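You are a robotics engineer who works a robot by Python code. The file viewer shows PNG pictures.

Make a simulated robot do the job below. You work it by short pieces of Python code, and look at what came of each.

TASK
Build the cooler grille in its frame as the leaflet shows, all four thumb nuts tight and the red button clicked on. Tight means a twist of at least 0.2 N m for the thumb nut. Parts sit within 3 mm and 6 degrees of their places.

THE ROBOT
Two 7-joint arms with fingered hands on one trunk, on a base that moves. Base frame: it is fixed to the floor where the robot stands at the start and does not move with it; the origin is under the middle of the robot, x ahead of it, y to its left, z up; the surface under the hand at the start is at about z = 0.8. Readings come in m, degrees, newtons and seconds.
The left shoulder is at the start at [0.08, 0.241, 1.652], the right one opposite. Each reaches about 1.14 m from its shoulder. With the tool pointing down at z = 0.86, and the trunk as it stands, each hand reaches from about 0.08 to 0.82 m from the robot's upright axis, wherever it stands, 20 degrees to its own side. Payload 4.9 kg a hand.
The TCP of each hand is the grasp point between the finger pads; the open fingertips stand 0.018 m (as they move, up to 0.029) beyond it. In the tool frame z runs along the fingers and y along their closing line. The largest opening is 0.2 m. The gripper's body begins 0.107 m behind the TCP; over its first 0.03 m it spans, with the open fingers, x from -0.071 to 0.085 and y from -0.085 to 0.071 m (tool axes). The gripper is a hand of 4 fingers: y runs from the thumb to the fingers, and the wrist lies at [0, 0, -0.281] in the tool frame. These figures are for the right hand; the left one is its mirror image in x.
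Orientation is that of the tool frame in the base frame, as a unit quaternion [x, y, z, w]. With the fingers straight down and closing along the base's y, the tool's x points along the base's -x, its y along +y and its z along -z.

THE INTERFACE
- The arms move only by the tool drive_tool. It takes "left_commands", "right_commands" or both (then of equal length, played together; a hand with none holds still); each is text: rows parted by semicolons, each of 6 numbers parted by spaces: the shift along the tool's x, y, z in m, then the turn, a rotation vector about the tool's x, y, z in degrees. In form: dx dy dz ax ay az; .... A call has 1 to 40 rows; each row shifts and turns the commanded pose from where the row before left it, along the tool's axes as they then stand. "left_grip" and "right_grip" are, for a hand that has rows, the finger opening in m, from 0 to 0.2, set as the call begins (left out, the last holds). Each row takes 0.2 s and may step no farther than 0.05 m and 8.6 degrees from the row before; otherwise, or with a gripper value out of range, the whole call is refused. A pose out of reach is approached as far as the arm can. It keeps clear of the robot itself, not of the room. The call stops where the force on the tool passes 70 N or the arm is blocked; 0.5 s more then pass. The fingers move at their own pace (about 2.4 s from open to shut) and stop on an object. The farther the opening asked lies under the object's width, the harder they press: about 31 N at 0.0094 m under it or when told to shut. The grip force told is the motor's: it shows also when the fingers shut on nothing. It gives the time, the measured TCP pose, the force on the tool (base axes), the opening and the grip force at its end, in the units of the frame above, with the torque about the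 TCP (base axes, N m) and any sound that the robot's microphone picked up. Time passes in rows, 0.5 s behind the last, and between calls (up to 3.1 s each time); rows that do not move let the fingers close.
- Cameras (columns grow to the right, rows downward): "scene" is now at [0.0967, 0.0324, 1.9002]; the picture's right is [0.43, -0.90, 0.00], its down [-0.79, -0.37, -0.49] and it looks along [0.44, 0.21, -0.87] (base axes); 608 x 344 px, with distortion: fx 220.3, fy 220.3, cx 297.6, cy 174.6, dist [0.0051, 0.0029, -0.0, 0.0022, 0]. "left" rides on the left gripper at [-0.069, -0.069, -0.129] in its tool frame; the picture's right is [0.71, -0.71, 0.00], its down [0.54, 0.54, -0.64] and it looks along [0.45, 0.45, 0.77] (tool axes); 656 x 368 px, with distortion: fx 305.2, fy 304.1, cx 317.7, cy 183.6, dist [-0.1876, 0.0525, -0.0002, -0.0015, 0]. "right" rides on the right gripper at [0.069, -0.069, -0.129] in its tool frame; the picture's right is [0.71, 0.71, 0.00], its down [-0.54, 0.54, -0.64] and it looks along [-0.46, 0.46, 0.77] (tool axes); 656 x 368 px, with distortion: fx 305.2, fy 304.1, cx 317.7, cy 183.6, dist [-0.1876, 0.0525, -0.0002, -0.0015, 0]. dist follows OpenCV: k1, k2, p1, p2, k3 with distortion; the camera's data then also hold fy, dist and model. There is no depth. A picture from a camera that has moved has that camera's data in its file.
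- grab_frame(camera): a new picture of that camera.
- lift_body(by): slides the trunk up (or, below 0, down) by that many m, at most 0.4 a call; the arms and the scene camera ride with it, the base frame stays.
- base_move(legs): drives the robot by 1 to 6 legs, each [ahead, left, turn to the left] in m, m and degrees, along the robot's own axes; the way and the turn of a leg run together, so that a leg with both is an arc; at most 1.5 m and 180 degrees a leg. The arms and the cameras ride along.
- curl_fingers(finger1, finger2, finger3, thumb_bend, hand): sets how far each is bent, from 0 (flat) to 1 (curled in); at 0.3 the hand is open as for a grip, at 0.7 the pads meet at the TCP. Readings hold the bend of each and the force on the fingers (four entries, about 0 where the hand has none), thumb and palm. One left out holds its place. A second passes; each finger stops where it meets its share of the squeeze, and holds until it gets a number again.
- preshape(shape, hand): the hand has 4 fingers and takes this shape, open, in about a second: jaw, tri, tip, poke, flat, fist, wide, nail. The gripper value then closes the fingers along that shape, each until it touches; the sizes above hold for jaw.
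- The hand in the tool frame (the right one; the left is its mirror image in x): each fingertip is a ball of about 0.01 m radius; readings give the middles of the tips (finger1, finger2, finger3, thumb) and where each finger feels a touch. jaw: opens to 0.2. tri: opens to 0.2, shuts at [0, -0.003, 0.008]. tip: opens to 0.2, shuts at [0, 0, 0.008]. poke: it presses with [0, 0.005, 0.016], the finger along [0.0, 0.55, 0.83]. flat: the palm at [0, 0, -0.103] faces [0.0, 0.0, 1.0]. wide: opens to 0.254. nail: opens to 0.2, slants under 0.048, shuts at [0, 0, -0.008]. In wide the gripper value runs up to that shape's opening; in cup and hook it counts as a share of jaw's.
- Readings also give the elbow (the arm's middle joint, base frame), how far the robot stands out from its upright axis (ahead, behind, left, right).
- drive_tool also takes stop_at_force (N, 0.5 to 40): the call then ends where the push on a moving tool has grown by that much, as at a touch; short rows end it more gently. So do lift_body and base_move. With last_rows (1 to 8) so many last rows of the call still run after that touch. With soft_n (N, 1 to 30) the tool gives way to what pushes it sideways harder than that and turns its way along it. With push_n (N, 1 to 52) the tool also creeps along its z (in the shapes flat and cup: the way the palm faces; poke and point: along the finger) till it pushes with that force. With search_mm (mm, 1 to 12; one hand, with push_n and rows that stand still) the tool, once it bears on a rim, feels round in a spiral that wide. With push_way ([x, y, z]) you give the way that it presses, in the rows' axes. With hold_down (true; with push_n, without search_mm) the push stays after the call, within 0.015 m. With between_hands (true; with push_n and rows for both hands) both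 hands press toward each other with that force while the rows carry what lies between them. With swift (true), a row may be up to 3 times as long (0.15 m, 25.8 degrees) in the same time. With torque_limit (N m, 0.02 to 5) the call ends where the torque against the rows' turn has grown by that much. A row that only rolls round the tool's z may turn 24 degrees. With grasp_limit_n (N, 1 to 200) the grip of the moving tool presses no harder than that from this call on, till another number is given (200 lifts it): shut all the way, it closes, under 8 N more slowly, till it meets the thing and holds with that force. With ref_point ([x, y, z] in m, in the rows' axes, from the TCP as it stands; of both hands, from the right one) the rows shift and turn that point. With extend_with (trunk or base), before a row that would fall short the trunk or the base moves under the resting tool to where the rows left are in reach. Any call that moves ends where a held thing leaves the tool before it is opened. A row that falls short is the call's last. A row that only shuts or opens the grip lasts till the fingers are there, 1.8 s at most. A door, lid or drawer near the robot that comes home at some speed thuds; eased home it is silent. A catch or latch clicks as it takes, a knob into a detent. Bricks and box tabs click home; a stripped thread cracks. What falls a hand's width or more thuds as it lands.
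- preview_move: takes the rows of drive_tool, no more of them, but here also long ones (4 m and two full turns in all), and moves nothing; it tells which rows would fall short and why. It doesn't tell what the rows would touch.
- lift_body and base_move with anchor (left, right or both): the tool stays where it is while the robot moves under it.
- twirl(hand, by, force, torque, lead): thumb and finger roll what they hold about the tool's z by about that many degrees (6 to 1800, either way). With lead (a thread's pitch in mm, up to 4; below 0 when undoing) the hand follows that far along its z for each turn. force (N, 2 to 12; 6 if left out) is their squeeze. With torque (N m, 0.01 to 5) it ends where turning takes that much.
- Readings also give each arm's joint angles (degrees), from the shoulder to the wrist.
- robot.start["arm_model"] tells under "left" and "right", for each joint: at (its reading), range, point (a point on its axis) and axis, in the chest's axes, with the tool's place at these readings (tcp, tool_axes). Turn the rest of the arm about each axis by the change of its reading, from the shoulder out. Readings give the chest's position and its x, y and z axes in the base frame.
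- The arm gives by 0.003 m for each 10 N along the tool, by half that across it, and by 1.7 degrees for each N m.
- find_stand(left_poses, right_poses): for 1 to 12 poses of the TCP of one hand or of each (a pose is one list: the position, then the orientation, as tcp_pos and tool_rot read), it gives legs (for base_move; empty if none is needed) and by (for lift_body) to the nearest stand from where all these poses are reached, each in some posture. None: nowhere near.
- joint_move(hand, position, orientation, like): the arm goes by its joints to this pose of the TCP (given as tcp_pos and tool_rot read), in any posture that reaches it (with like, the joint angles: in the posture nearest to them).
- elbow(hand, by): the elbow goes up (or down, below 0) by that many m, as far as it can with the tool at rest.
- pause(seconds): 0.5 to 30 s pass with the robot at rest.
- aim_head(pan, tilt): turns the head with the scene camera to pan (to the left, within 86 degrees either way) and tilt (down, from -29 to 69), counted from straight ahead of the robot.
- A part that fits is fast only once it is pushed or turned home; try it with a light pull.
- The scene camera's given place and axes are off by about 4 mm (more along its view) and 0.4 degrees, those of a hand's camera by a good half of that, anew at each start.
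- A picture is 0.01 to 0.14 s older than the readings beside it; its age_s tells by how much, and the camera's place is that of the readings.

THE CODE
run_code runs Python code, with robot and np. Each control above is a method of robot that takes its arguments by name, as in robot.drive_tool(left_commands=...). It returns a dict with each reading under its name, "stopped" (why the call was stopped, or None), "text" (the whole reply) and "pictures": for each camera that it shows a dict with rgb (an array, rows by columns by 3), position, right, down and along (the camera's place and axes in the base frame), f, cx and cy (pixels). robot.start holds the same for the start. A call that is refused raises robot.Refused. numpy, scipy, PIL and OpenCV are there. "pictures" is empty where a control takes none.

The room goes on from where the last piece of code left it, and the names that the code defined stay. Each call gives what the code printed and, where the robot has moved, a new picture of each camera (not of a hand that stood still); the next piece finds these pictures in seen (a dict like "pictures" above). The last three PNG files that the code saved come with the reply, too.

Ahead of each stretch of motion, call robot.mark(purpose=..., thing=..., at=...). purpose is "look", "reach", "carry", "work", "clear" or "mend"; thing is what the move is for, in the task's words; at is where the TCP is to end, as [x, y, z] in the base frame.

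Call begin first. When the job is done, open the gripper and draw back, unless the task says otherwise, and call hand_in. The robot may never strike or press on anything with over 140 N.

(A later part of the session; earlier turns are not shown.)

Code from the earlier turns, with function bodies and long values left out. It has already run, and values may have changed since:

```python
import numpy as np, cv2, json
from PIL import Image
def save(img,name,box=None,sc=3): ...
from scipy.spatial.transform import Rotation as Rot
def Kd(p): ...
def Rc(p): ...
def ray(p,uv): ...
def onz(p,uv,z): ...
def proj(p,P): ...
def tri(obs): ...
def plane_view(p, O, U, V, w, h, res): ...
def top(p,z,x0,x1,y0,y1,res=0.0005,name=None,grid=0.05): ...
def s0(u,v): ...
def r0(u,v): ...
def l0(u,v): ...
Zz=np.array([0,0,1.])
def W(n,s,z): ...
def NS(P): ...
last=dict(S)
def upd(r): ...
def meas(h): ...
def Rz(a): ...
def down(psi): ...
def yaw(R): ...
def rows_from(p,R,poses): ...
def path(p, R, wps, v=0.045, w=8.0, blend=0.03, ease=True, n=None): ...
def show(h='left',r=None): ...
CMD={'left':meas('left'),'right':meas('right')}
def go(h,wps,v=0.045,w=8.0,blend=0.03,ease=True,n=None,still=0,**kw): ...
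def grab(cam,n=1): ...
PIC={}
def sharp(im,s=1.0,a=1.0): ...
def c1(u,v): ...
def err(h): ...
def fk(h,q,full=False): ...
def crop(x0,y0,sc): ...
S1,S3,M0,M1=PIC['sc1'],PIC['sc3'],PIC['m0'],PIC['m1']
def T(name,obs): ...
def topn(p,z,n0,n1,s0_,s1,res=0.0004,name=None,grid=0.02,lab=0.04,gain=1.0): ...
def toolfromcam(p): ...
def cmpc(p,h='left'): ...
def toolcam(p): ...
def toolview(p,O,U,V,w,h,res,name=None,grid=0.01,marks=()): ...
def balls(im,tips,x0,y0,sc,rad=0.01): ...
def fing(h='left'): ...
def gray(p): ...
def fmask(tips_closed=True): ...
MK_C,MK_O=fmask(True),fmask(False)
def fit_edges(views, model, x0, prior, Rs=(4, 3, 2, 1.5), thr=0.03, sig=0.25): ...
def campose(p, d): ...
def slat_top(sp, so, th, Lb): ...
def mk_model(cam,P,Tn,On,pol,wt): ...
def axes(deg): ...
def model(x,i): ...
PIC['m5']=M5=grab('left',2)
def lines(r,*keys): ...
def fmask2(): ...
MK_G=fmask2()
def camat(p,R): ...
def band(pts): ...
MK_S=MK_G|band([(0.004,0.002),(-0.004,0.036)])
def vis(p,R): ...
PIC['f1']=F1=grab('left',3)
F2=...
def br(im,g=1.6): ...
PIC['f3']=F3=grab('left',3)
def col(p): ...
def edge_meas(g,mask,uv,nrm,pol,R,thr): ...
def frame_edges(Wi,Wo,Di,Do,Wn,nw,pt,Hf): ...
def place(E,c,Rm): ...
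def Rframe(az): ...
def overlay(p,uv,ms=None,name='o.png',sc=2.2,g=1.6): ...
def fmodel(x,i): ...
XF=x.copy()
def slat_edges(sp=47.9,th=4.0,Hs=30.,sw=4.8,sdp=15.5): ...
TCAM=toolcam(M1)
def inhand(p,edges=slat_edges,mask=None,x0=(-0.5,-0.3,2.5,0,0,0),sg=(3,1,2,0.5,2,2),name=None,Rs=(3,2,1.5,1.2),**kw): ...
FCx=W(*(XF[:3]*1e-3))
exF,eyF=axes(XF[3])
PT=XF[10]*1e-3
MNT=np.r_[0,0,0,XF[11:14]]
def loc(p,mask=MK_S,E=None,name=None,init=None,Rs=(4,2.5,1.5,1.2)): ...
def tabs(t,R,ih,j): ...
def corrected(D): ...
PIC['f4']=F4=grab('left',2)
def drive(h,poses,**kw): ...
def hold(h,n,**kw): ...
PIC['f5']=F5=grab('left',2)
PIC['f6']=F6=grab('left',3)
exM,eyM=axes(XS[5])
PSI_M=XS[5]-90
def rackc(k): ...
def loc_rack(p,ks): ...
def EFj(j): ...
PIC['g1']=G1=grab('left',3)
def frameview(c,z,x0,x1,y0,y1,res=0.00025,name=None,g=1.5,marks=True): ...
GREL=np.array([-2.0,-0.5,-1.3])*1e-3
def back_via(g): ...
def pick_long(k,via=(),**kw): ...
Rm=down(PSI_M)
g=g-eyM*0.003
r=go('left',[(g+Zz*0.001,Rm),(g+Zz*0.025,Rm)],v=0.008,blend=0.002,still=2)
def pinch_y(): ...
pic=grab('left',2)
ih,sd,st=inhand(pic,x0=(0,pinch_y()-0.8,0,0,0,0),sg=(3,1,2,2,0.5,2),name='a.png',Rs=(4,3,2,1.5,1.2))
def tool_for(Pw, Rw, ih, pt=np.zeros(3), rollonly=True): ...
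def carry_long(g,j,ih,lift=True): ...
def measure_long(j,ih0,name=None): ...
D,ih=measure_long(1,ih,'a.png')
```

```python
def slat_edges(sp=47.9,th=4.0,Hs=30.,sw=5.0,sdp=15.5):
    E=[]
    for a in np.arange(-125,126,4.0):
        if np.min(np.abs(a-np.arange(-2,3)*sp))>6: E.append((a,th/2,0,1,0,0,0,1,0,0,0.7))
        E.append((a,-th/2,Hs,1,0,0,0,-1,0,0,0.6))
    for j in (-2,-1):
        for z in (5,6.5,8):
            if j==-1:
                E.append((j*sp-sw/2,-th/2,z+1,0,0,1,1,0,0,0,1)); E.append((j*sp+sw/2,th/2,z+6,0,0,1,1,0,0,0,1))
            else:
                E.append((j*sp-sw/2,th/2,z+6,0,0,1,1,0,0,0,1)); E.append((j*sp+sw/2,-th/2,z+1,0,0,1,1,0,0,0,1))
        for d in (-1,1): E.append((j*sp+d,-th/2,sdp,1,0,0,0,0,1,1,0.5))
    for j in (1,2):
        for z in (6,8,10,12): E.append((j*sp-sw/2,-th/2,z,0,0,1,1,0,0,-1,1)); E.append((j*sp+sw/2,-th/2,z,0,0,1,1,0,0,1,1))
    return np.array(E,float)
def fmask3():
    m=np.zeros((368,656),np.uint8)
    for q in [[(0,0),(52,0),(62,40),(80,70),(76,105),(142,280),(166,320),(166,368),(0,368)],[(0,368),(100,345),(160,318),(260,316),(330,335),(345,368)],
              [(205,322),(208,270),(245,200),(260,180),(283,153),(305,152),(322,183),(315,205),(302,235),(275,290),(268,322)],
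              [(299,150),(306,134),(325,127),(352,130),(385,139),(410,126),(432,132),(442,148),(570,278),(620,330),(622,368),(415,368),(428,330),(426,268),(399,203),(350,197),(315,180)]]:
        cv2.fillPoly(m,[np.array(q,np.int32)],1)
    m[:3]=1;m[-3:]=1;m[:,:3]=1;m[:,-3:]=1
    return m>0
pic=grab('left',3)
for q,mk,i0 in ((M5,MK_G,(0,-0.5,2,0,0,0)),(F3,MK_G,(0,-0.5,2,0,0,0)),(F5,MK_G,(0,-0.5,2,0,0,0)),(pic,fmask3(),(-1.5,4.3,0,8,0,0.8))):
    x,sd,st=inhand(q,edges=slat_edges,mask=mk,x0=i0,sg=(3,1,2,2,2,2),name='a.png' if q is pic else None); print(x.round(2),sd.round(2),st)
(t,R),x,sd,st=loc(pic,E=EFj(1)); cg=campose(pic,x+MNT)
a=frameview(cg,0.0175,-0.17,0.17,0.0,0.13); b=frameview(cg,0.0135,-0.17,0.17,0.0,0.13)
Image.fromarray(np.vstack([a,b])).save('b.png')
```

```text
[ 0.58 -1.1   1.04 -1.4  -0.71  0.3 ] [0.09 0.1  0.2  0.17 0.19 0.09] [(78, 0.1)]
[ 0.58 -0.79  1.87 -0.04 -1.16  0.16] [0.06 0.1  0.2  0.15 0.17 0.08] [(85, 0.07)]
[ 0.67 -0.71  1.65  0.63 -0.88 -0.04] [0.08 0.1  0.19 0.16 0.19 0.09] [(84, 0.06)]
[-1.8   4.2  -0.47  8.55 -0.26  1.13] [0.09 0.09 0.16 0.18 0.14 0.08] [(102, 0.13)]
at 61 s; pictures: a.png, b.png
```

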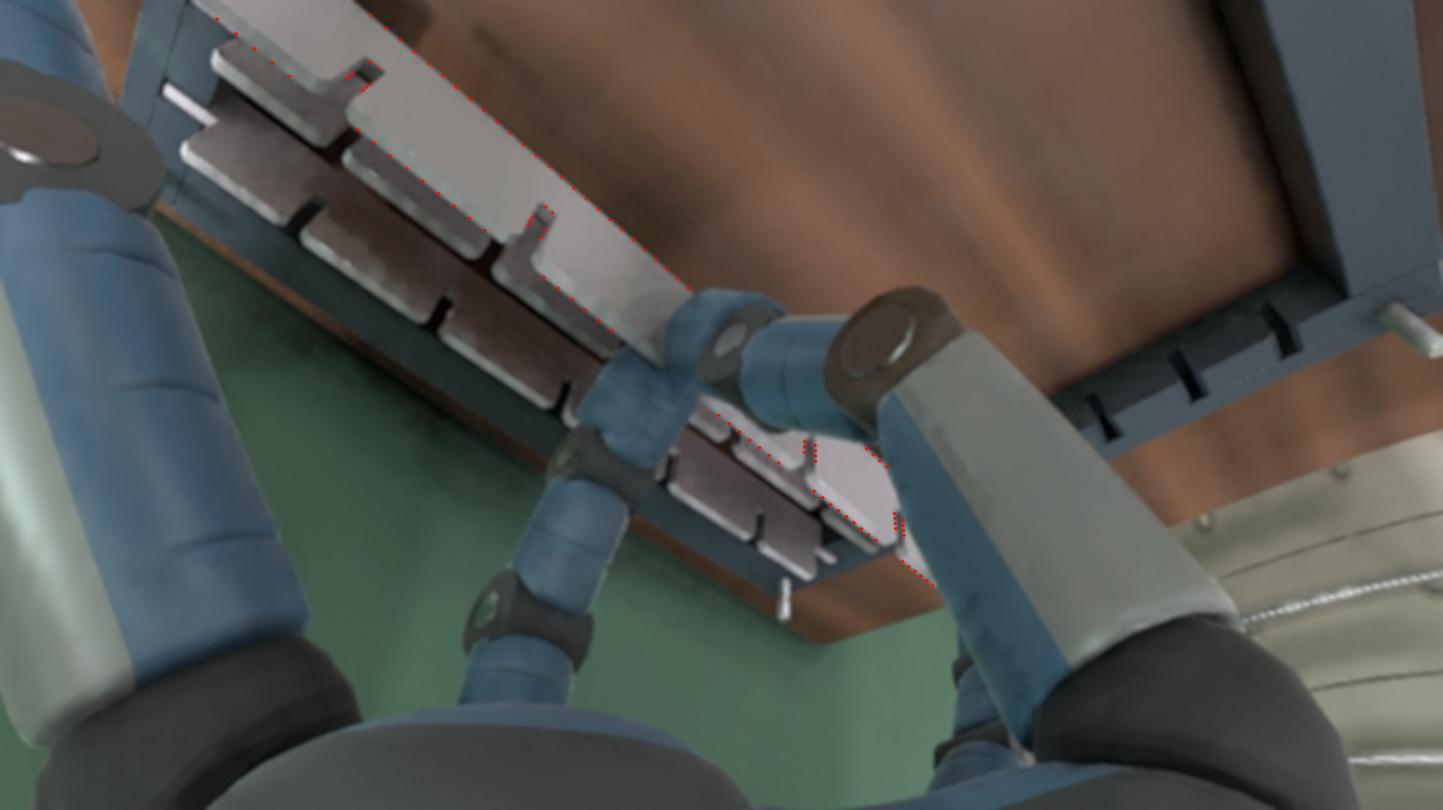

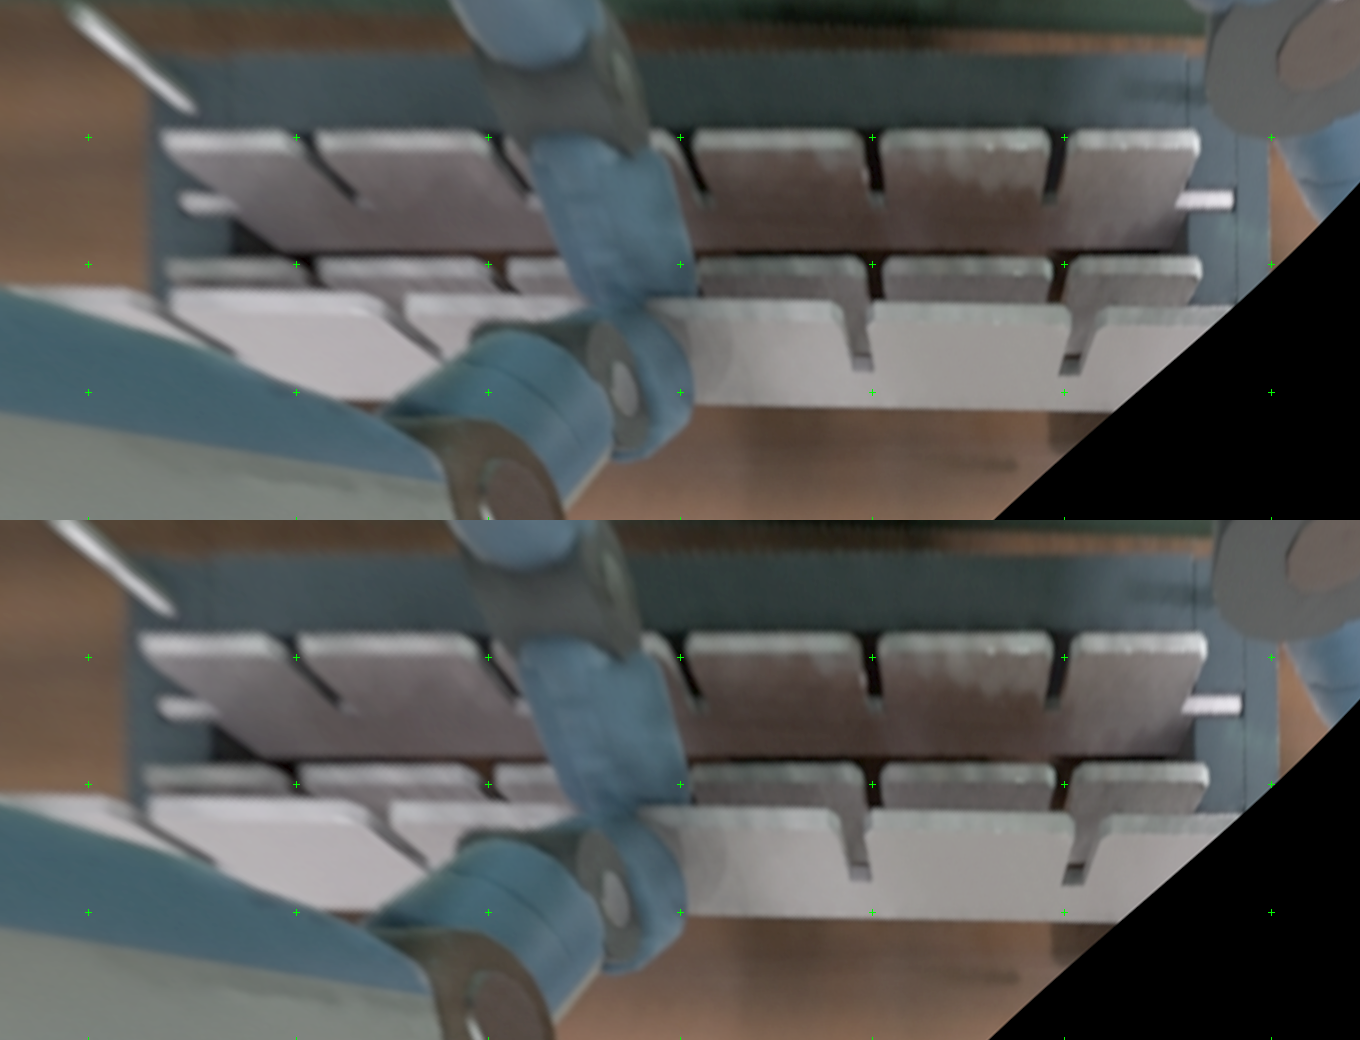

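```python
PIC['g2']=G2=pic
MT=down(-77).T@MNT[3:]; print(MT)
def campose2(p,d,mt=None):
    t,R=toolfromcam(p); Q=Rot.from_rotvec(d[3:6],degrees=True).as_matrix()@Rot.from_rotvec(R@(MT if mt is None else mt),degrees=True).as_matrix()
    q={k:p[k] for k in ('f','fy','cx','cy','dist','rgb')}; q['position']=t+d[:3]*1e-3+Q@(p['position']-t); q['right'],q['down'],q['along']=(Q@Rc(p)).T; return q
def occluded(C,P,boxes,eps=0.6):
    d=C-P; L=np.linalg.norm(d,axis=1)[:,None]; d=d/L; d=np.where(np.abs(d)<1e-9,1e-9,d); occ=np.zeros(len(P),bool)
    for lo,hi in boxes:
        a=(np.array(lo)-P)/d; b=(np.array(hi)-P)/d; t0=np.minimum(a,b).max(1); t1=np.maximum(a,b).min(1)
        occ|=(t1-np.maximum(t0,0)>eps)
    return occ
def placed_long(x0,y0,ztop,sp=47.9,th=4.0,Hs=30.,sw=5.0,Lb=131.):
    E=[]
    for a in np.arange(-123,124,6.0):
        if np.min(np.abs(a-np.arange(-2,3)*sp))>6: E.append((x0+a,y0+th/2,ztop,1,0,0,0,1,0,0,0.6))
        E.append((x0+a,y0-th/2,ztop-Hs,1,0,0,0,-1,0,0,0.4))
    for j in range(-2,3):
        for z in (6,9,12):
            for sg in (-1,1): E.append((x0+j*sp+sg*sw/2,y0-th/2,ztop-z,0,0,1,sg,0,0,1,0.8))
    return np.array(E,float)
def world_model(Wi,Wo,Di,Do,Wn,nw,pt,ztop,slats):
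    E=frame_edges(Wi,Wo,Di,Do,Wn,nw,pt,24); E=E[E[:,10]>0]
    for j in slats: E=E[~((np.abs(E[:,1]-j*pt)<4)&(np.abs(E[:,0])<Wn+1)&(np.abs(E[:,0])>Wi))]
    ex=[(-Wn,y,0,0,1,0,-1,0,0,0,0.0) for y in ()]
    Es=[E]+[placed_long(x0,j*pt,ztop) for j,x0 in slats.items()]
    B=[((-Wo,-Do,-24),(Wo,-Di,-0.3)),((-Wo,Di,-24),(Wo,Do,-0.3)),((-Wo,-Do,-24),(-Wi,Do,-0.3)),((Wi,-Do,-24),(Wo,Do,-0.3))]
    B+=[((x0-131,j*pt-1.8,ztop-29.8),(x0+131,j*pt+1.8,ztop-0.2)) for j,x0 in slats.items()]
    return np.concatenate(Es),B
def heldmask(ih,base):
    Q=Rot.from_rotvec(ih[3:6],degrees=True).as_matrix(); xs=np.linspace(-0.15,0.15,40); m=np.zeros((368,656),np.uint8)
    a=proj(TCAM,ih[:3]*1e-3+np.c_[xs,np.full(40,0.0035),np.full(40,-0.001)]@Q.T); b=proj(TCAM,ih[:3]*1e-3+np.c_[xs,np.full(40,-0.0035),np.full(40,0.032)]@Q.T)
    cv2.fillPoly(m,[np.vstack([a,b[::-1]]).round().astype(np.int32)],1); return base|(m>0)
MK_3=fmask3(); ihG2=np.array([-1.8,4.2,-0.47,8.55,-0.26,1.13])
bp=[(M1,MK_O,[]),(F1,MK_S,[]),(F2,MK_S,[]),(F3,MK_S,[]),(F4,MK_S,[]),(F6,MK_C,[3]),(G1,MK_G,[3,2]),(G2,heldmask(ihG2,MK_3),[3,2])]
bv=[(col(q),m) for q,m,_ in bp]; VIS={}
from functools import lru_cache
@lru_cache(64)
def wm(par,sl): return world_model(*par,dict(sl))
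def bmodel(x,i):
    sl=tuple((j,x[15+3-j]) for j in bp[i][2]); E,B=wm(tuple(x[4:11])+(x[14],),sl)
    cam=campose2(bp[i][0],x[17+6*i:23+6*i],x[11:14]); c=W(*(x[:3]*1e-3)); Rm=Rframe(x[3])
    if i not in VIS: VIS[i]=~occluded((cam['position']-c)@Rm*1e3,E[:,:3],B)
    return mk_model(cam,*place(E[VIS[i]],c,Rm))
x0=np.r_[XF[:11],MT,17.5,-1,-1,np.zeros(6*len(bp))]; xm=x0.copy(); xm[10]=32
sgB=np.r_[5,5,4,1,2,2,2,2,2,1,0.03,.15,.15,.15,1,1.5,1.5,np.tile([.8,.8,.8,.1,.1,.1],len(bp))]
x,sd,st,ms=fit_edges(bv,bmodel,x0,lambda x:(x-xm)/sgB,Rs=(3,2,1.5,1.2),thr=0.015,sig=0.3)
print(st);print(x[:17].round(2),'\n',sd[:17].round(2));print(x[17:].reshape(-1,6).round(2)); XB=x.copy()
overlay(G2,bmodel(x,7)[0],ms[7],'a.png');
```

```text
[ 0.28631947  0.02547863 -0.14164032]
[(226, 0.24), (105, 0.31), (115, 0.16), (68, 0.17), (73, 0.19), (210, 0.22), (211, 0.23), (186, 0.2)]
[915.91 676.98 826.44  14.3  134.99 158.53 116.46 138.43 148.23   4.28  31.98   0.23   0.14  -0.26  17.46  -0.53  -0.84] 
 [0.36 0.37 0.36 0.1  0.13 0.19 0.09 0.11 0.15 0.04 0.02 0.04 0.05 0.1  0.12 0.15 0.16]
[[-0.66 -0.29  0.26 -0.01 -0.04 -0.02]
 [ 0.32 -0.24  0.08 -0.19 -0.02  0.14]
 [-0.01 -0.09  0.28 -0.01  0.06 -0.09]
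 [-0.34  0.38  0.45  0.01  0.03  0.03]
 [ 0.07 -0.69  0.31  0.04 -0.01 -0.06]
 [-0.39  0.7  -0.2   0.04 -0.14  0.04]
 [ 0.41  1.02 -0.61  0.25  0.01  0.02]
 [ 0.58 -0.63 -0.68 -0.05  0.07 -0.  ]]
at 61 s; pictures: a.png
```

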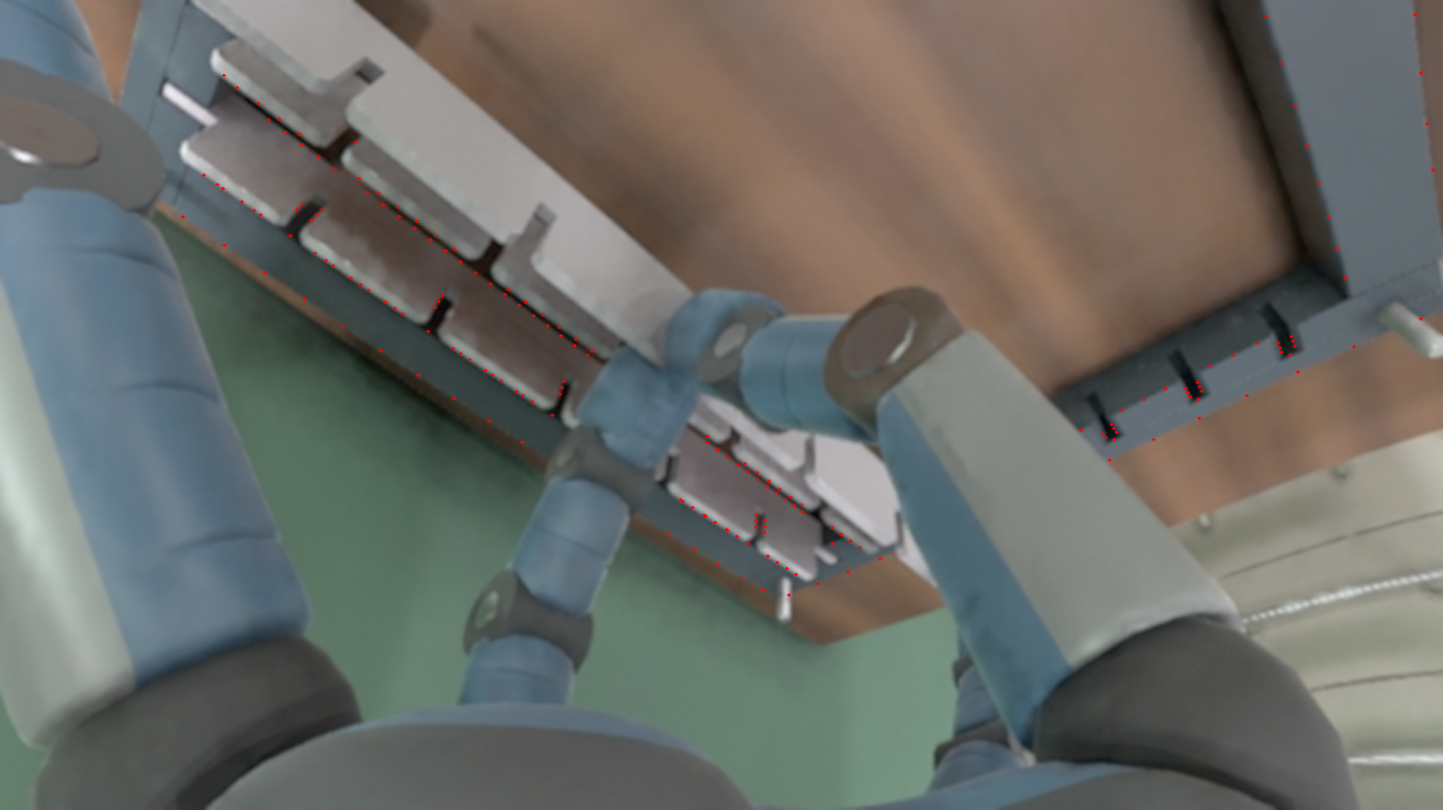

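```python
FCx=W(*(XB[:3]*1e-3)); FAZ=XB[3]; RF=Rframe(FAZ); exF,eyF=axes(FAZ); PT=0.032; MT=XB[11:14].copy()
PAR=tuple(XB[4:10])+(32.0,17.5); SL={3:-0.53,2:-0.84}
def loc2(p,mask,name=None,EB=None,Rs=(4,2.5,1.5,1.2)):
    E,B=world_model(*PAR,SL) if EB is None else EB
    E=E[~occluded((p['position']-FCx)@RF*1e3,E[:,:3],B)]; pl=place(E,FCx,RF)
    def m(x,i): return mk_model(campose2(p,x),*pl)
    x,sd,st,ms=fit_edges([(col(p),mask)],m,np.zeros(6),lambda x:x/np.array([.8,.8,.7,.1,.1,.1]),Rs=Rs,thr=0.015,sig=0.3)
    if name: overlay(p,m(x,0)[0],ms[0],name)
    return toolfromcam(campose2(p,x)),x,sd,st
def measure_long(j,ih0,mask,name=None,pic=None):
    pic=grab('left',3) if pic is None else pic
    ih,sd,st=inhand(pic,edges=slat_edges,mask=mask,x0=(ih0[0],ih0[1],ih0[2],ih0[3],0,0),sg=(3,0.7,1,1,0.3,2)); print('in hand',ih.round(2),st)
    (t,R),x,sd,st=loc2(pic,heldmask(ih,mask),name); print('frame fit',x.round(2),st,'true-cmd',(NS(t-CMD['left'][0])*1e3).round(1)); D=tabs(t,R,ih,j); print(D.round(2).tolist())
    return D,ih
def insert_long(D,ih,xoff=-0.5):
    p,R=CMD['left']; m=D.mean(0)*1e-3; dyaw=np.degrees((D[1,1]-D[0,1])/284.)
    p=p-exF*(m[0]-xoff*1e-3)-eyF*m[1]; R=Rz(dyaw)@R
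    r=go('left',[(p-Zz*(m[2]-0.007),R),(p-Zz*(m[2]+0.0155),R)],v=0.005,blend=0.002,ease=False,stop_at_force=4)
    show(); fing(); print('sank to',round(1e3*(m[2]-(p[2]-meas('left')[0][2])),1),'mm over the rail; turned',round(dyaw,2))
    return r
D,ih=measure_long(1,ihG2,MK_3,pic=G2)
r=insert_long(D,ih); D,ih=measure_long(1,ih,MK_3,'a.png')
```

```text
in hand [-1.88  4.24 -0.4   8.6  -0.17  1.07] [(101, 0.12)]
frame fit [ 0.66 -0.67 -0.68 -0.02  0.08  0.03] [(183, 0.21)] true-cmd [1.  1.1 1.4]
[[-0.36, -1.93, 14.13], [-0.41, 3.4, 14.54]]
left t 63.2 stop stopped in row 6 (left hand): the force on the tool changed by as much as was asked; the commanded pose now lies on the row's line, as far along as the tool got p [0.7748 0.8641 0.847 ] ns [0.9435 0.6759 0.847 ] yaw -74.8 z [ 0.133  0.036 -0.99 ] F [0.6, 0.2, -0.7] T [0.02, -0.01, -0.03] w 0.1377 g 16.0 j [87.3, 12.3, -31.8, 71.7, 7.9, -74.3, -9.1] elb [0.508 0.592 1.224]
w 0.1377 g 16.0 bend [0.0, 0.69, 0.1, 0.72] ff [0.0, 16.0, 0.0, 0.0, 15.7, 0.1] tips [[-0.1518, -0.0004, -0.0182], [0.0002, 0.0151, 0.007], [0.1393, -0.0002, -0.0096], [-0.0002, -0.0031, 0.0046]] {'left_touch': [None, [-0.0007, 0.0082, 0.0062], None, [-0.0018, 0.0036, 0.0054]]}
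sank to -7.1 mm over the rail; turned 1.07
in hand [-1.95  4.76 -0.52  9.57  0.46  1.27] [(101, 0.11)]
frame fit [ 0.48  0.47 -0.71 -0.08 -0.01  0.07] [(137, 0.19)] true-cmd [0.6 0.6 1.2]
[[-0.66, -0.14, -8.71], [-0.68, -0.27, -5.45]]
at 63 s; pictures: scene, left, a.png
```

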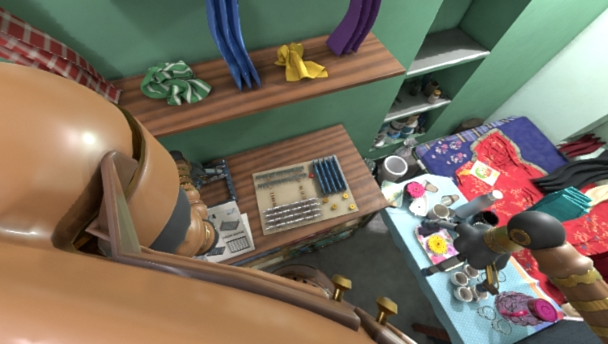

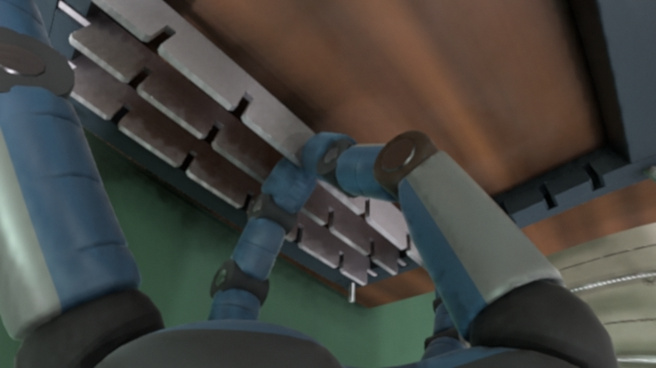

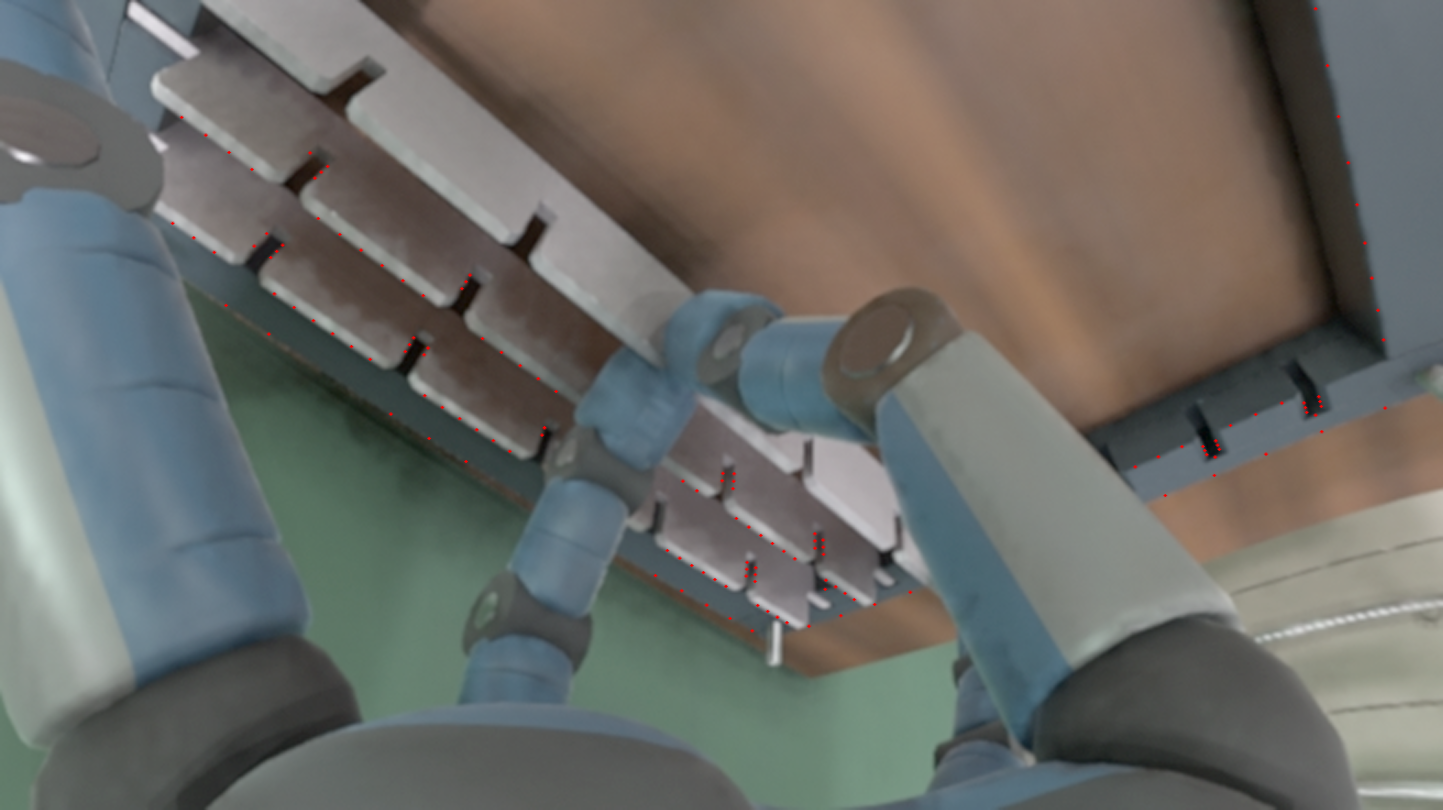

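```python
robot.mark(purpose='work',thing='long slat 3',at=list(CMD['left'][0]-Zz*0.006))
Rt=CMD['left'][1]; xy=CMD['left'][0][:2].copy()
r=hold('left',5,push_n=5,push_way=list(Rt.T@np.array([0,0,-1.]))); show(); fing(); lines(r,'mean')
CMD['left']=(np.r_[xy,meas('left')[0][2]-0.0015],Rt)
D,ih=measure_long(1,ih,MK_3)
```

```text
left t 64.5 stop None p [0.7741 0.867  0.8416] ns [0.9434 0.6789 0.8416] yaw -74.8 z [ 0.136  0.037 -0.99 ] F [-0.7, -0.3, 4.0] T [0.01, -0.03, 0.01] w 0.1377 g 17.0 j [87.0, 12.6, -31.7, 70.4, 8.0, -73.2, -9.2] elb [0.511 0.593 1.222]
w 0.1377 g 17.0 bend [0.0, 0.69, 0.1, 0.72] ff [0.0, 16.8, 0.1, 0.0, 17.0, 0.0] tips [[-0.1518, -0.0004, -0.0182], [0.0002, 0.0151, 0.007], [0.1393, -0.0002, -0.0096], [-0.0002, -0.0031, 0.0046]] {'left_touch': [None, [-0.0018, 0.0077, 0.006], None, [-0.0015, 0.0034, 0.0058]]}
['left_mean force: [0.16, 0.26, 0.62]']
in hand [-1.98  5.12 -1.02 10.62 -0.16  1.18] [(103, 0.14)]
frame fit [ 0.76  1.12  0.74 -0.01 -0.04  0.07] [(158, 0.21)] true-cmd [0.8 1.5 2. ]
[[-0.11, 0.17, -12.73], [-0.12, -0.43, -12.55]]
at 64 s; pictures: scene, left
```

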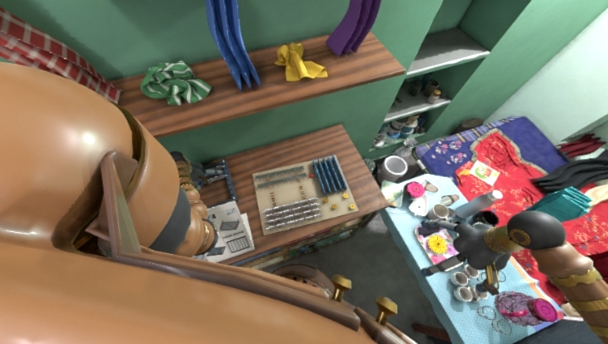

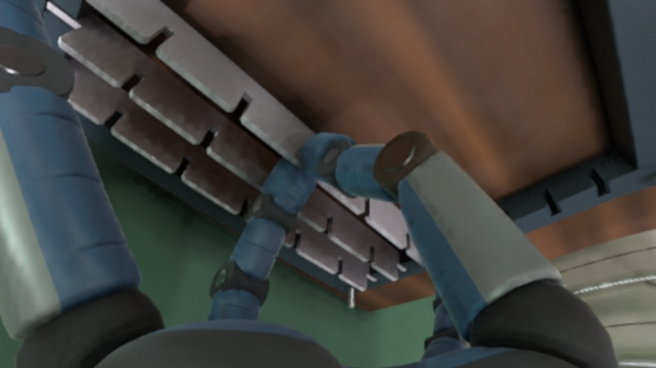

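```python
SL[1]=-0.2
robot.mark(purpose='clear',thing='long slat 3',at=list(CMD['left'][0]+Zz*0.04))
r=upd(robot.curl_fingers(finger2=0.66,thumb_bend=0.68,hand='left')); fing()
p,R=CMD['left']
r=go('left',[(np.r_[p[:2],0.89],R),(W(0.92,0.60,0.90),down(-77))],blend=0.015); show(); fing()
r=upd(robot.preshape(shape='tip',hand='left')) if False else None
Rm=down(PSI_M); g=rackc(3)-Rm@GREL
robot.mark(purpose='reach',thing='long slat 4',at=list(g))
r=go('left',[(W(0.85,0.45,0.905),down(-79)),(W(0.78,0.30,0.905),Rm),(g+eyM*0.002+Zz*0.06,Rm)],left_grip=0.010); show(); fing(); print(r['left_shape'])
```

```text
w 0.1256 g 0.1 bend [0.1, 0.66, 0.1, 0.68] ff [0.1, 0.0, 0.1, 0.0, 0.0, 0.0] tips [[-0.1393, 0.0, -0.0103], [0.0004, 0.0192, 0.0082], [0.1393, -0.0002, -0.0096], [-0.0005, -0.015, 0.0078]] {}
left t 68.0 stop None p [0.7668 0.7837 0.8995] ns [0.9182 0.5992 0.8995] yaw -76.8 z [-0.     0.003 -1.   ] F [-0.3, 0.1, 0.6] T [0.02, -0.02, -0.02] w 0.1256 g 0.0 j [81.4, 10.5, -32.8, 81.6, 5.7, -90.3, -2.8] elb [0.505 0.572 1.219]
w 0.1256 g 0.0 bend [0.1, 0.66, 0.1, 0.68] ff [0.0, 0.0, 0.0, 0.1, 0.0, 0.0] tips [[-0.1393, 0.0, -0.0103], [-0.0015, 0.0197, 0.0071], [0.1393, -0.0002, -0.0096], [-0.0005, -0.015, 0.0078]] {}
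left t 71.4 stop None p [0.5918 0.3968 0.9006] ns [0.6637 0.2593 0.9006] yaw -82.8 z [ 0.002 -0.001 -1.   ] F [-0.4, -0.2, 0.0] T [-0.01, 0.0, 0.01] w 0.0112 g 0.1 j [63.7, -18.4, -46.6, 103.3, -13.1, -90.2, 21.5] elb [0.297 0.457 1.219]
w 0.0112 g 0.1 bend [0.0, 0.68, 0.0, 0.68] ff [0.0, 0.0, 0.0, 0.0, 0.1, 0.0] tips [[-0.1435, -0.0001, -0.0114], [0.0007, 0.015, 0.0079], [0.146, -0.0002, -0.0128], [-0.0005, -0.015, 0.0078]] {}
tip
at 71 s; pictures: scene, left
```

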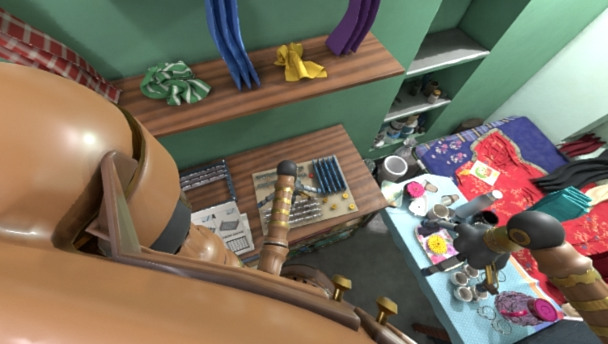

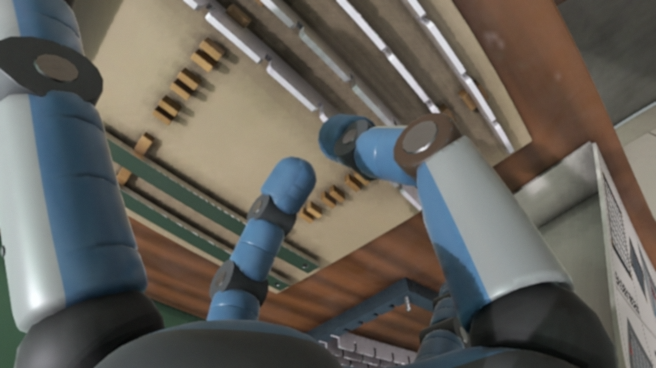

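```python
def pick_long(k,via=(),**kw):
    Rm=down(PSI_M); g=rackc(k)-Rm@GREL
    robot.mark(purpose='reach',thing='long slat %d'%(k+1),at=list(g))
    r=go('left',list(via)+([(g+eyM*0.002+Zz*0.055,Rm)] if via else [])+[(g+eyM*0.002+Zz*0.028,Rm)],blend=0.03,**kw)
    assert not r['stopped'],r['stopped']
    fing()
    assert abs(last['left_width']-0.010)<0.002 and last['left_grip_force']<2,(last['left_width'],last['left_grip_force'])
    pic=grab('left',2); (t,R),x,sd,st=loc_rack(pic,range(k,7)); e=t-CMD['left'][0]; dy=yaw(R)-yaw(CMD['left'][1])
    print('rack fit',x.round(2),st,'true-cmd',(NS(e)*1e3).round(1),round(dy,2))
    assert np.linalg.norm(e)<0.004 and st[0][0]>20
    g=g-e*[1,1,0.7]; Rm=Rz(-0.7*dy)@Rm
    r=go('left',[(g+eyM*0.002+Zz*0.018,Rm),(g+eyM*0.002,Rm)],v=0.006,blend=0.002,ease=False,stop_at_force=3)
    if r['stopped']: show(); fing(); raise Exception(r['stopped'])
    r=go('left',[(g,Rm)],n=2,still=1,left_grip=0.0); show(); fing()
    return g
g=pick_long(3)
r=upd(robot.curl_fingers(finger1=0,finger3=0,hand='left')); show(); fing()
pic=grab('left',2); ih,sd,st=inhand(pic,edges=slat_edges,x0=(0,pinch_y()-0.8,0,0,0,0),sg=(3,1,2,2,0.5,2),name='a.png',Rs=(4,3,2,1.5,1.2)); print('in hand',ih.round(2),st)
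```

```text
w 0.0112 g 0.0 bend [0.0, 0.68, 0.0, 0.68] ff [0.0, 0.1, 0.0, 0.0, 0.1, 0.1] tips [[-0.1435, -0.0001, -0.0114], [0.0007, 0.015, 0.0079], [0.146, -0.0002, -0.0128], [-0.0005, -0.015, 0.0078]] {}
rack fit [ 0.91  0.31  0.86  0.   -0.06  0.13] [(126, 0.15)] true-cmd [ 0.3  2.1 -0.6] 0.33
left t 74.9 stop None p [0.5889 0.393  0.8402] ns [0.66   0.2562 0.8402] yaw -83.4 z [-0.002  0.004 -1.   ] F [-0.3, -0.7, 0.6] T [0.04, 0.0, 0.02] w 0.0015 g 31.0 j [64.5, -17.1, -47.0, 94.0, -12.5, -82.3, 22.5] elb [0.307 0.456 1.216]
w 0.0015 g 31.0 bend [0.13, 0.7, 0.12, 0.71] ff [3.2, 27.2, 2.7, 0.1, 27.0, 0.0] tips [[-0.1345, 0.0, -0.0038], [0.0001, 0.0109, 0.007], [0.1362, 0.0004, -0.0052], [-0.0003, -0.0075, 0.0064]] {'left_touch': [[-0.1281, 0.0005, 0.0011], [0.0001, 0.0029, 0.007], [0.1342, -0.0003, 0.0018], [-0.0006, -0.001, 0.0067]]}
left t 76.2 stop None p [0.589  0.393  0.8401] ns [0.6601 0.2562 0.8401] yaw -83.4 z [-0.002  0.004 -1.   ] F [1.4, -0.1, -0.3] T [-0.03, 0.0, 0.04] w 0.1244 g 28.2 j [64.5, -17.0, -47.0, 94.0, -12.5, -82.3, 22.6] elb [0.309 0.46  1.216]
w 0.1244 g 28.2 bend [0.0, 0.7, 0.0, 0.71] ff [0.0, 28.1, 0.0, 0.0, 27.9, 0.1] tips [[-0.138, -0.0007, -0.0081], [0.0001, 0.0109, 0.007], [0.1405, -0.0002, -0.0082], [-0.0003, -0.0075, 0.0064]] {'left_touch': [None, [-0.0002, 0.003, 0.0065], None, [0.0004, -0.0013, 0.0066]]}
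in hand [ 1.   -1.32 -5.27 -0.54 -1.91  0.63] [(83, 0.15)]
at 76 s; pictures: scene, left, a.png
```

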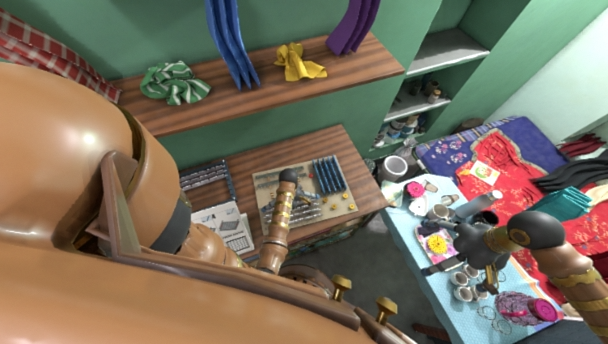

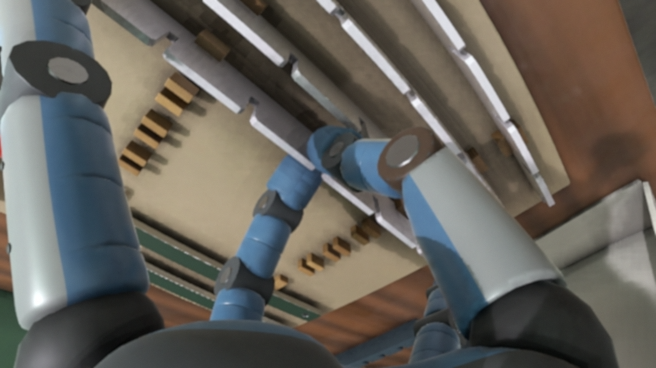

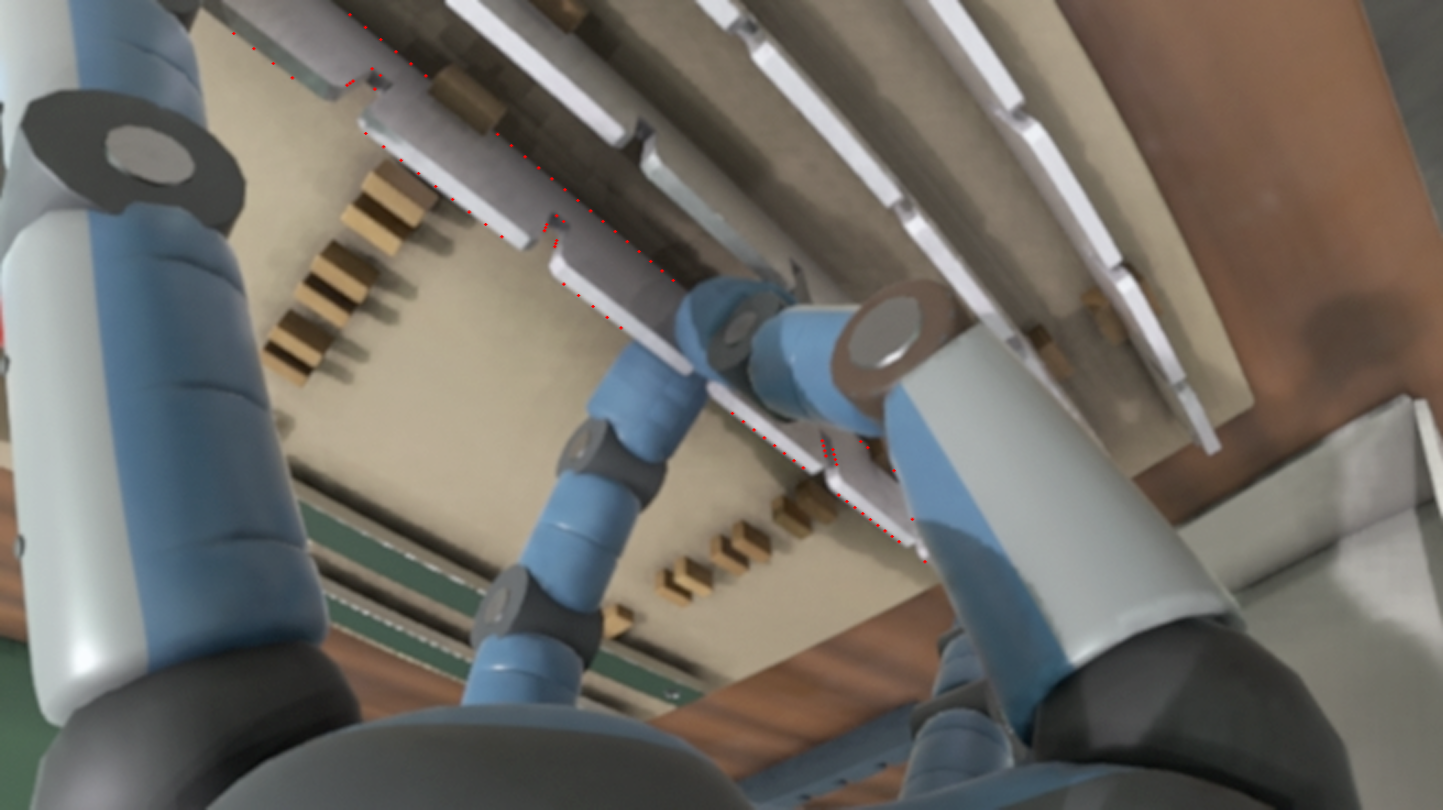

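```python
def inhand_ms(p,edges,mask,x0,sg,starts=(-3,-1.5,0,1.5,3),name=None):
    E=edges(); best=None
    def m(x,i): return mk_model(TCAM,*place(E,x[:3]*1e-3,Rot.from_rotvec(x[3:6],degrees=True).as_matrix()))
    for dx in starts:
        xs=np.array(x0,float); xs[0]+=dx
        x,sd,st,ms=fit_edges([(col(p),mask)],m,xs,lambda x:(x-xs)/np.array(sg),Rs=(3,2,1.5,1.2),thr=0.02,sig=0.3)
        q,n,ok,wt=ms[0]; res=np.abs(((m(x,0)[0]-q)*n).sum(1)); sc=(np.exp(-(res/0.5)**2)*np.where(E[:,5]==1,2,1))[ok].sum()
        if best is None or sc>best[0]: best=(sc,x,sd,st,ms)
    sc,x,sd,st,ms=best
    if name: overlay(p,m(x,0)[0],ms[0],name,g=1.2)
    return x,sd,st
def fmask4():
    m=np.zeros((368,656),np.uint8); cv2.fillPoly(m,[np.array([(0,0),(94,0),(95,40),(114,85),(110,110),(152,285),(166,320),(0,368)],np.int32)],1); return (m>0)|MK_G
MK_4=fmask4()
def hand_long(pic,ih0,name=None):
    return inhand_ms(pic,slat_edges,MK_4,(ih0[0],ih0[1],ih0[2],ih0[3],0,0),(3,0.7,1,1,0.3,2),name=name)
ih,sd,st=hand_long(pic,(0,0,-1.5,0)); print(ih.round(2),st)
def carry_long(g,j,ih):
    Rm=CMD['left'][1]; tg,Rf=tool_for(FCx+eyF*(j*PT)+exF*(-0.0015)+Zz*0.011,down(FAZ-90),ih,np.array([0,0,0.030]))
    robot.mark(purpose='carry',thing='long slat %d'%(4-j),at=list(tg-Zz*0.024))
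    gn=NS(g); via=W(max(0.80,gn[0]+0.03),0.31,0.905)
    r=go('left',[(g+Zz*0.028,Rm),(g+Zz*0.062+eyM*0.005,Rm),(via,Rm),(tg-exF*0.14+Zz*0.03,Rf),(tg-exF*0.01+Zz*0.024,Rf),(tg,Rf)],v=0.04,blend=0.03)
    show(); fing()
    assert not r['stopped'],r['stopped']
    assert min(last['left_finger forces'][1],last['left_finger forces'][4])>5,'lost'
def measure_long(j,ih0,name=None):
    pic=grab('left',3)
    ih,sd,st=hand_long(pic,ih0,name); print('in hand',ih.round(2),st)
    (t,R),x,sd,st=loc2(pic,heldmask(ih,MK_4)); print('frame fit',x.round(2),st,'true-cmd',(NS(t-CMD['left'][0])*1e3).round(1)); D=tabs(t,R,ih,j); print(D.round(2).tolist())
    return D,ih
carry_long(g,0,ih); D,ih=measure_long(0,ih,'a.png')
```

```text
[ 1.4  -0.07 -3.08  0.46 -0.45 -0.16] [(83, 0.11)]
left t 80.9 stop None p [0.7488 0.8558 0.8621] ns [0.9163 0.6734 0.8621] yaw -75.6 z [ 0.008  0.001 -1.   ] F [0.3, -0.5, -1.0] T [0.01, 0.0, 0.01] w 0.1243 g 28.0 j [88.8, 13.2, -34.6, 73.7, 7.7, -84.1, -8.3] elb [0.511 0.596 1.225]
w 0.1243 g 28.0 bend [0.01, 0.7, 0.1, 0.71] ff [0.0, 27.9, 0.1, 0.1, 27.8, 0.0] tips [[-0.1383, -0.0001, -0.0064], [0.0001, 0.0109, 0.007], [0.1359, -0.0006, -0.005], [-0.0003, -0.0075, 0.0064]] {'left_touch': [None, [0.0004, 0.0031, 0.0073], None, [0.0001, 0.0004, 0.0066]]}
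in hand [ 1.4   0.29 -2.61  0.99 -1.42 -0.36] [(90, 0.12)]
frame fit [ 0.28  0.09 -0.51  0.02 -0.19 -0.01] [(228, 0.41)] true-cmd [-0.5  0.5  0.1]
[[-1.69, 1.51, 13.95], [-1.79, -2.22, 7.23]]
at 81 s; pictures: scene, left, a.png
```

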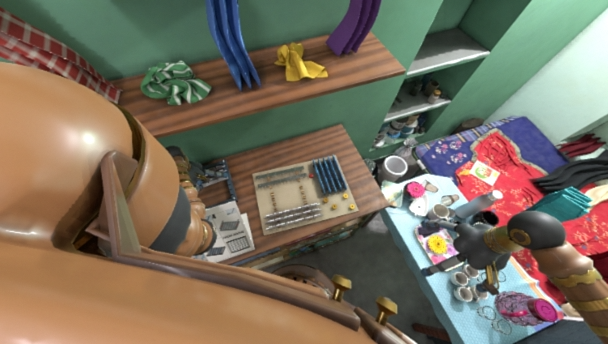

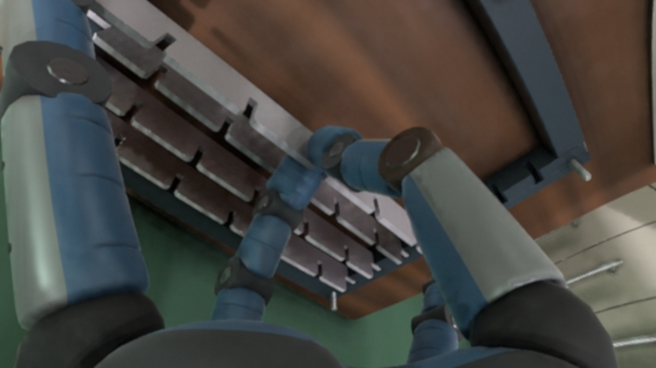

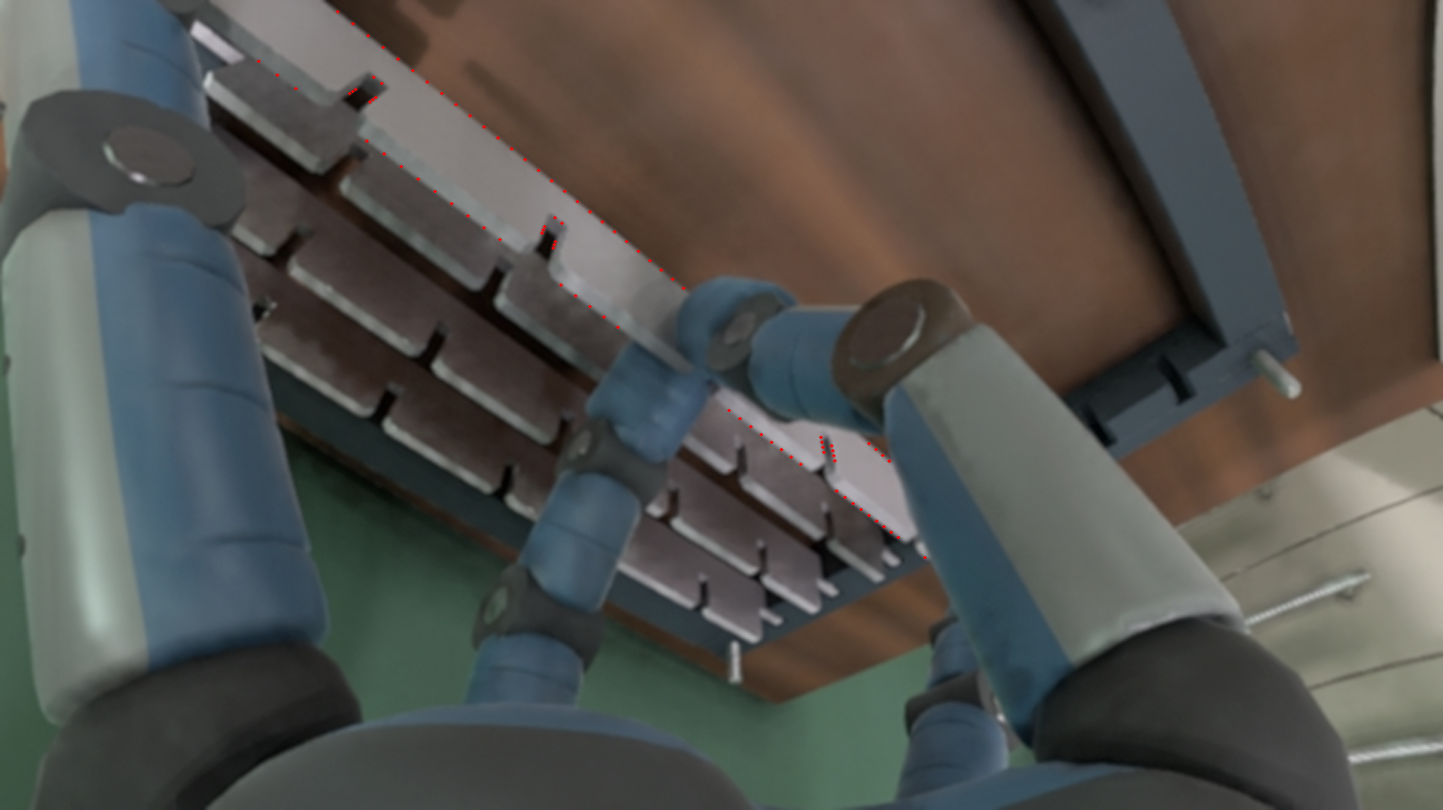

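```python
pic=grab('left',3)
for sg in ((3,0.7,1,1,3,3),(3,0.7,1,1,3,0.1)):
    x,sd,st=inhand_ms(pic,slat_edges,MK_4,(1.4,0.3,-2.6,1,-1.5,-0.1),sg,starts=(0,)); print(x.round(2),sd.round(2),st)
(t,R),xx,sd,st=loc2(pic,heldmask(x,MK_4),'a.png'); print(xx.round(2),st); print(tabs(t,R,x,0).round(2))
cg=campose2(pic,xx)
a=frameview(cg,0.0175,-0.17,0.17,-0.02,0.13); b=frameview(cg,0.0,-0.17,0.17,-0.145,-0.02)
Image.fromarray(np.vstack([a,b])).save('b.png')
```

```text
[ 1.45  0.28 -2.61  0.97 -1.58 -0.28] [0.07 0.09 0.16 0.15 0.16 0.08] [(90, 0.1)]
[ 1.49  0.27 -2.61  0.94 -1.69 -0.21] [0.06 0.09 0.16 0.15 0.14 0.07] [(90, 0.1)]
[ 0.3   0.02 -0.48  0.03 -0.17 -0.02] [(227, 0.38)]
[[-1.8   1.16 14.63]
 [-1.93 -1.84  6.61]]
at 81 s; pictures: a.png, b.png
```

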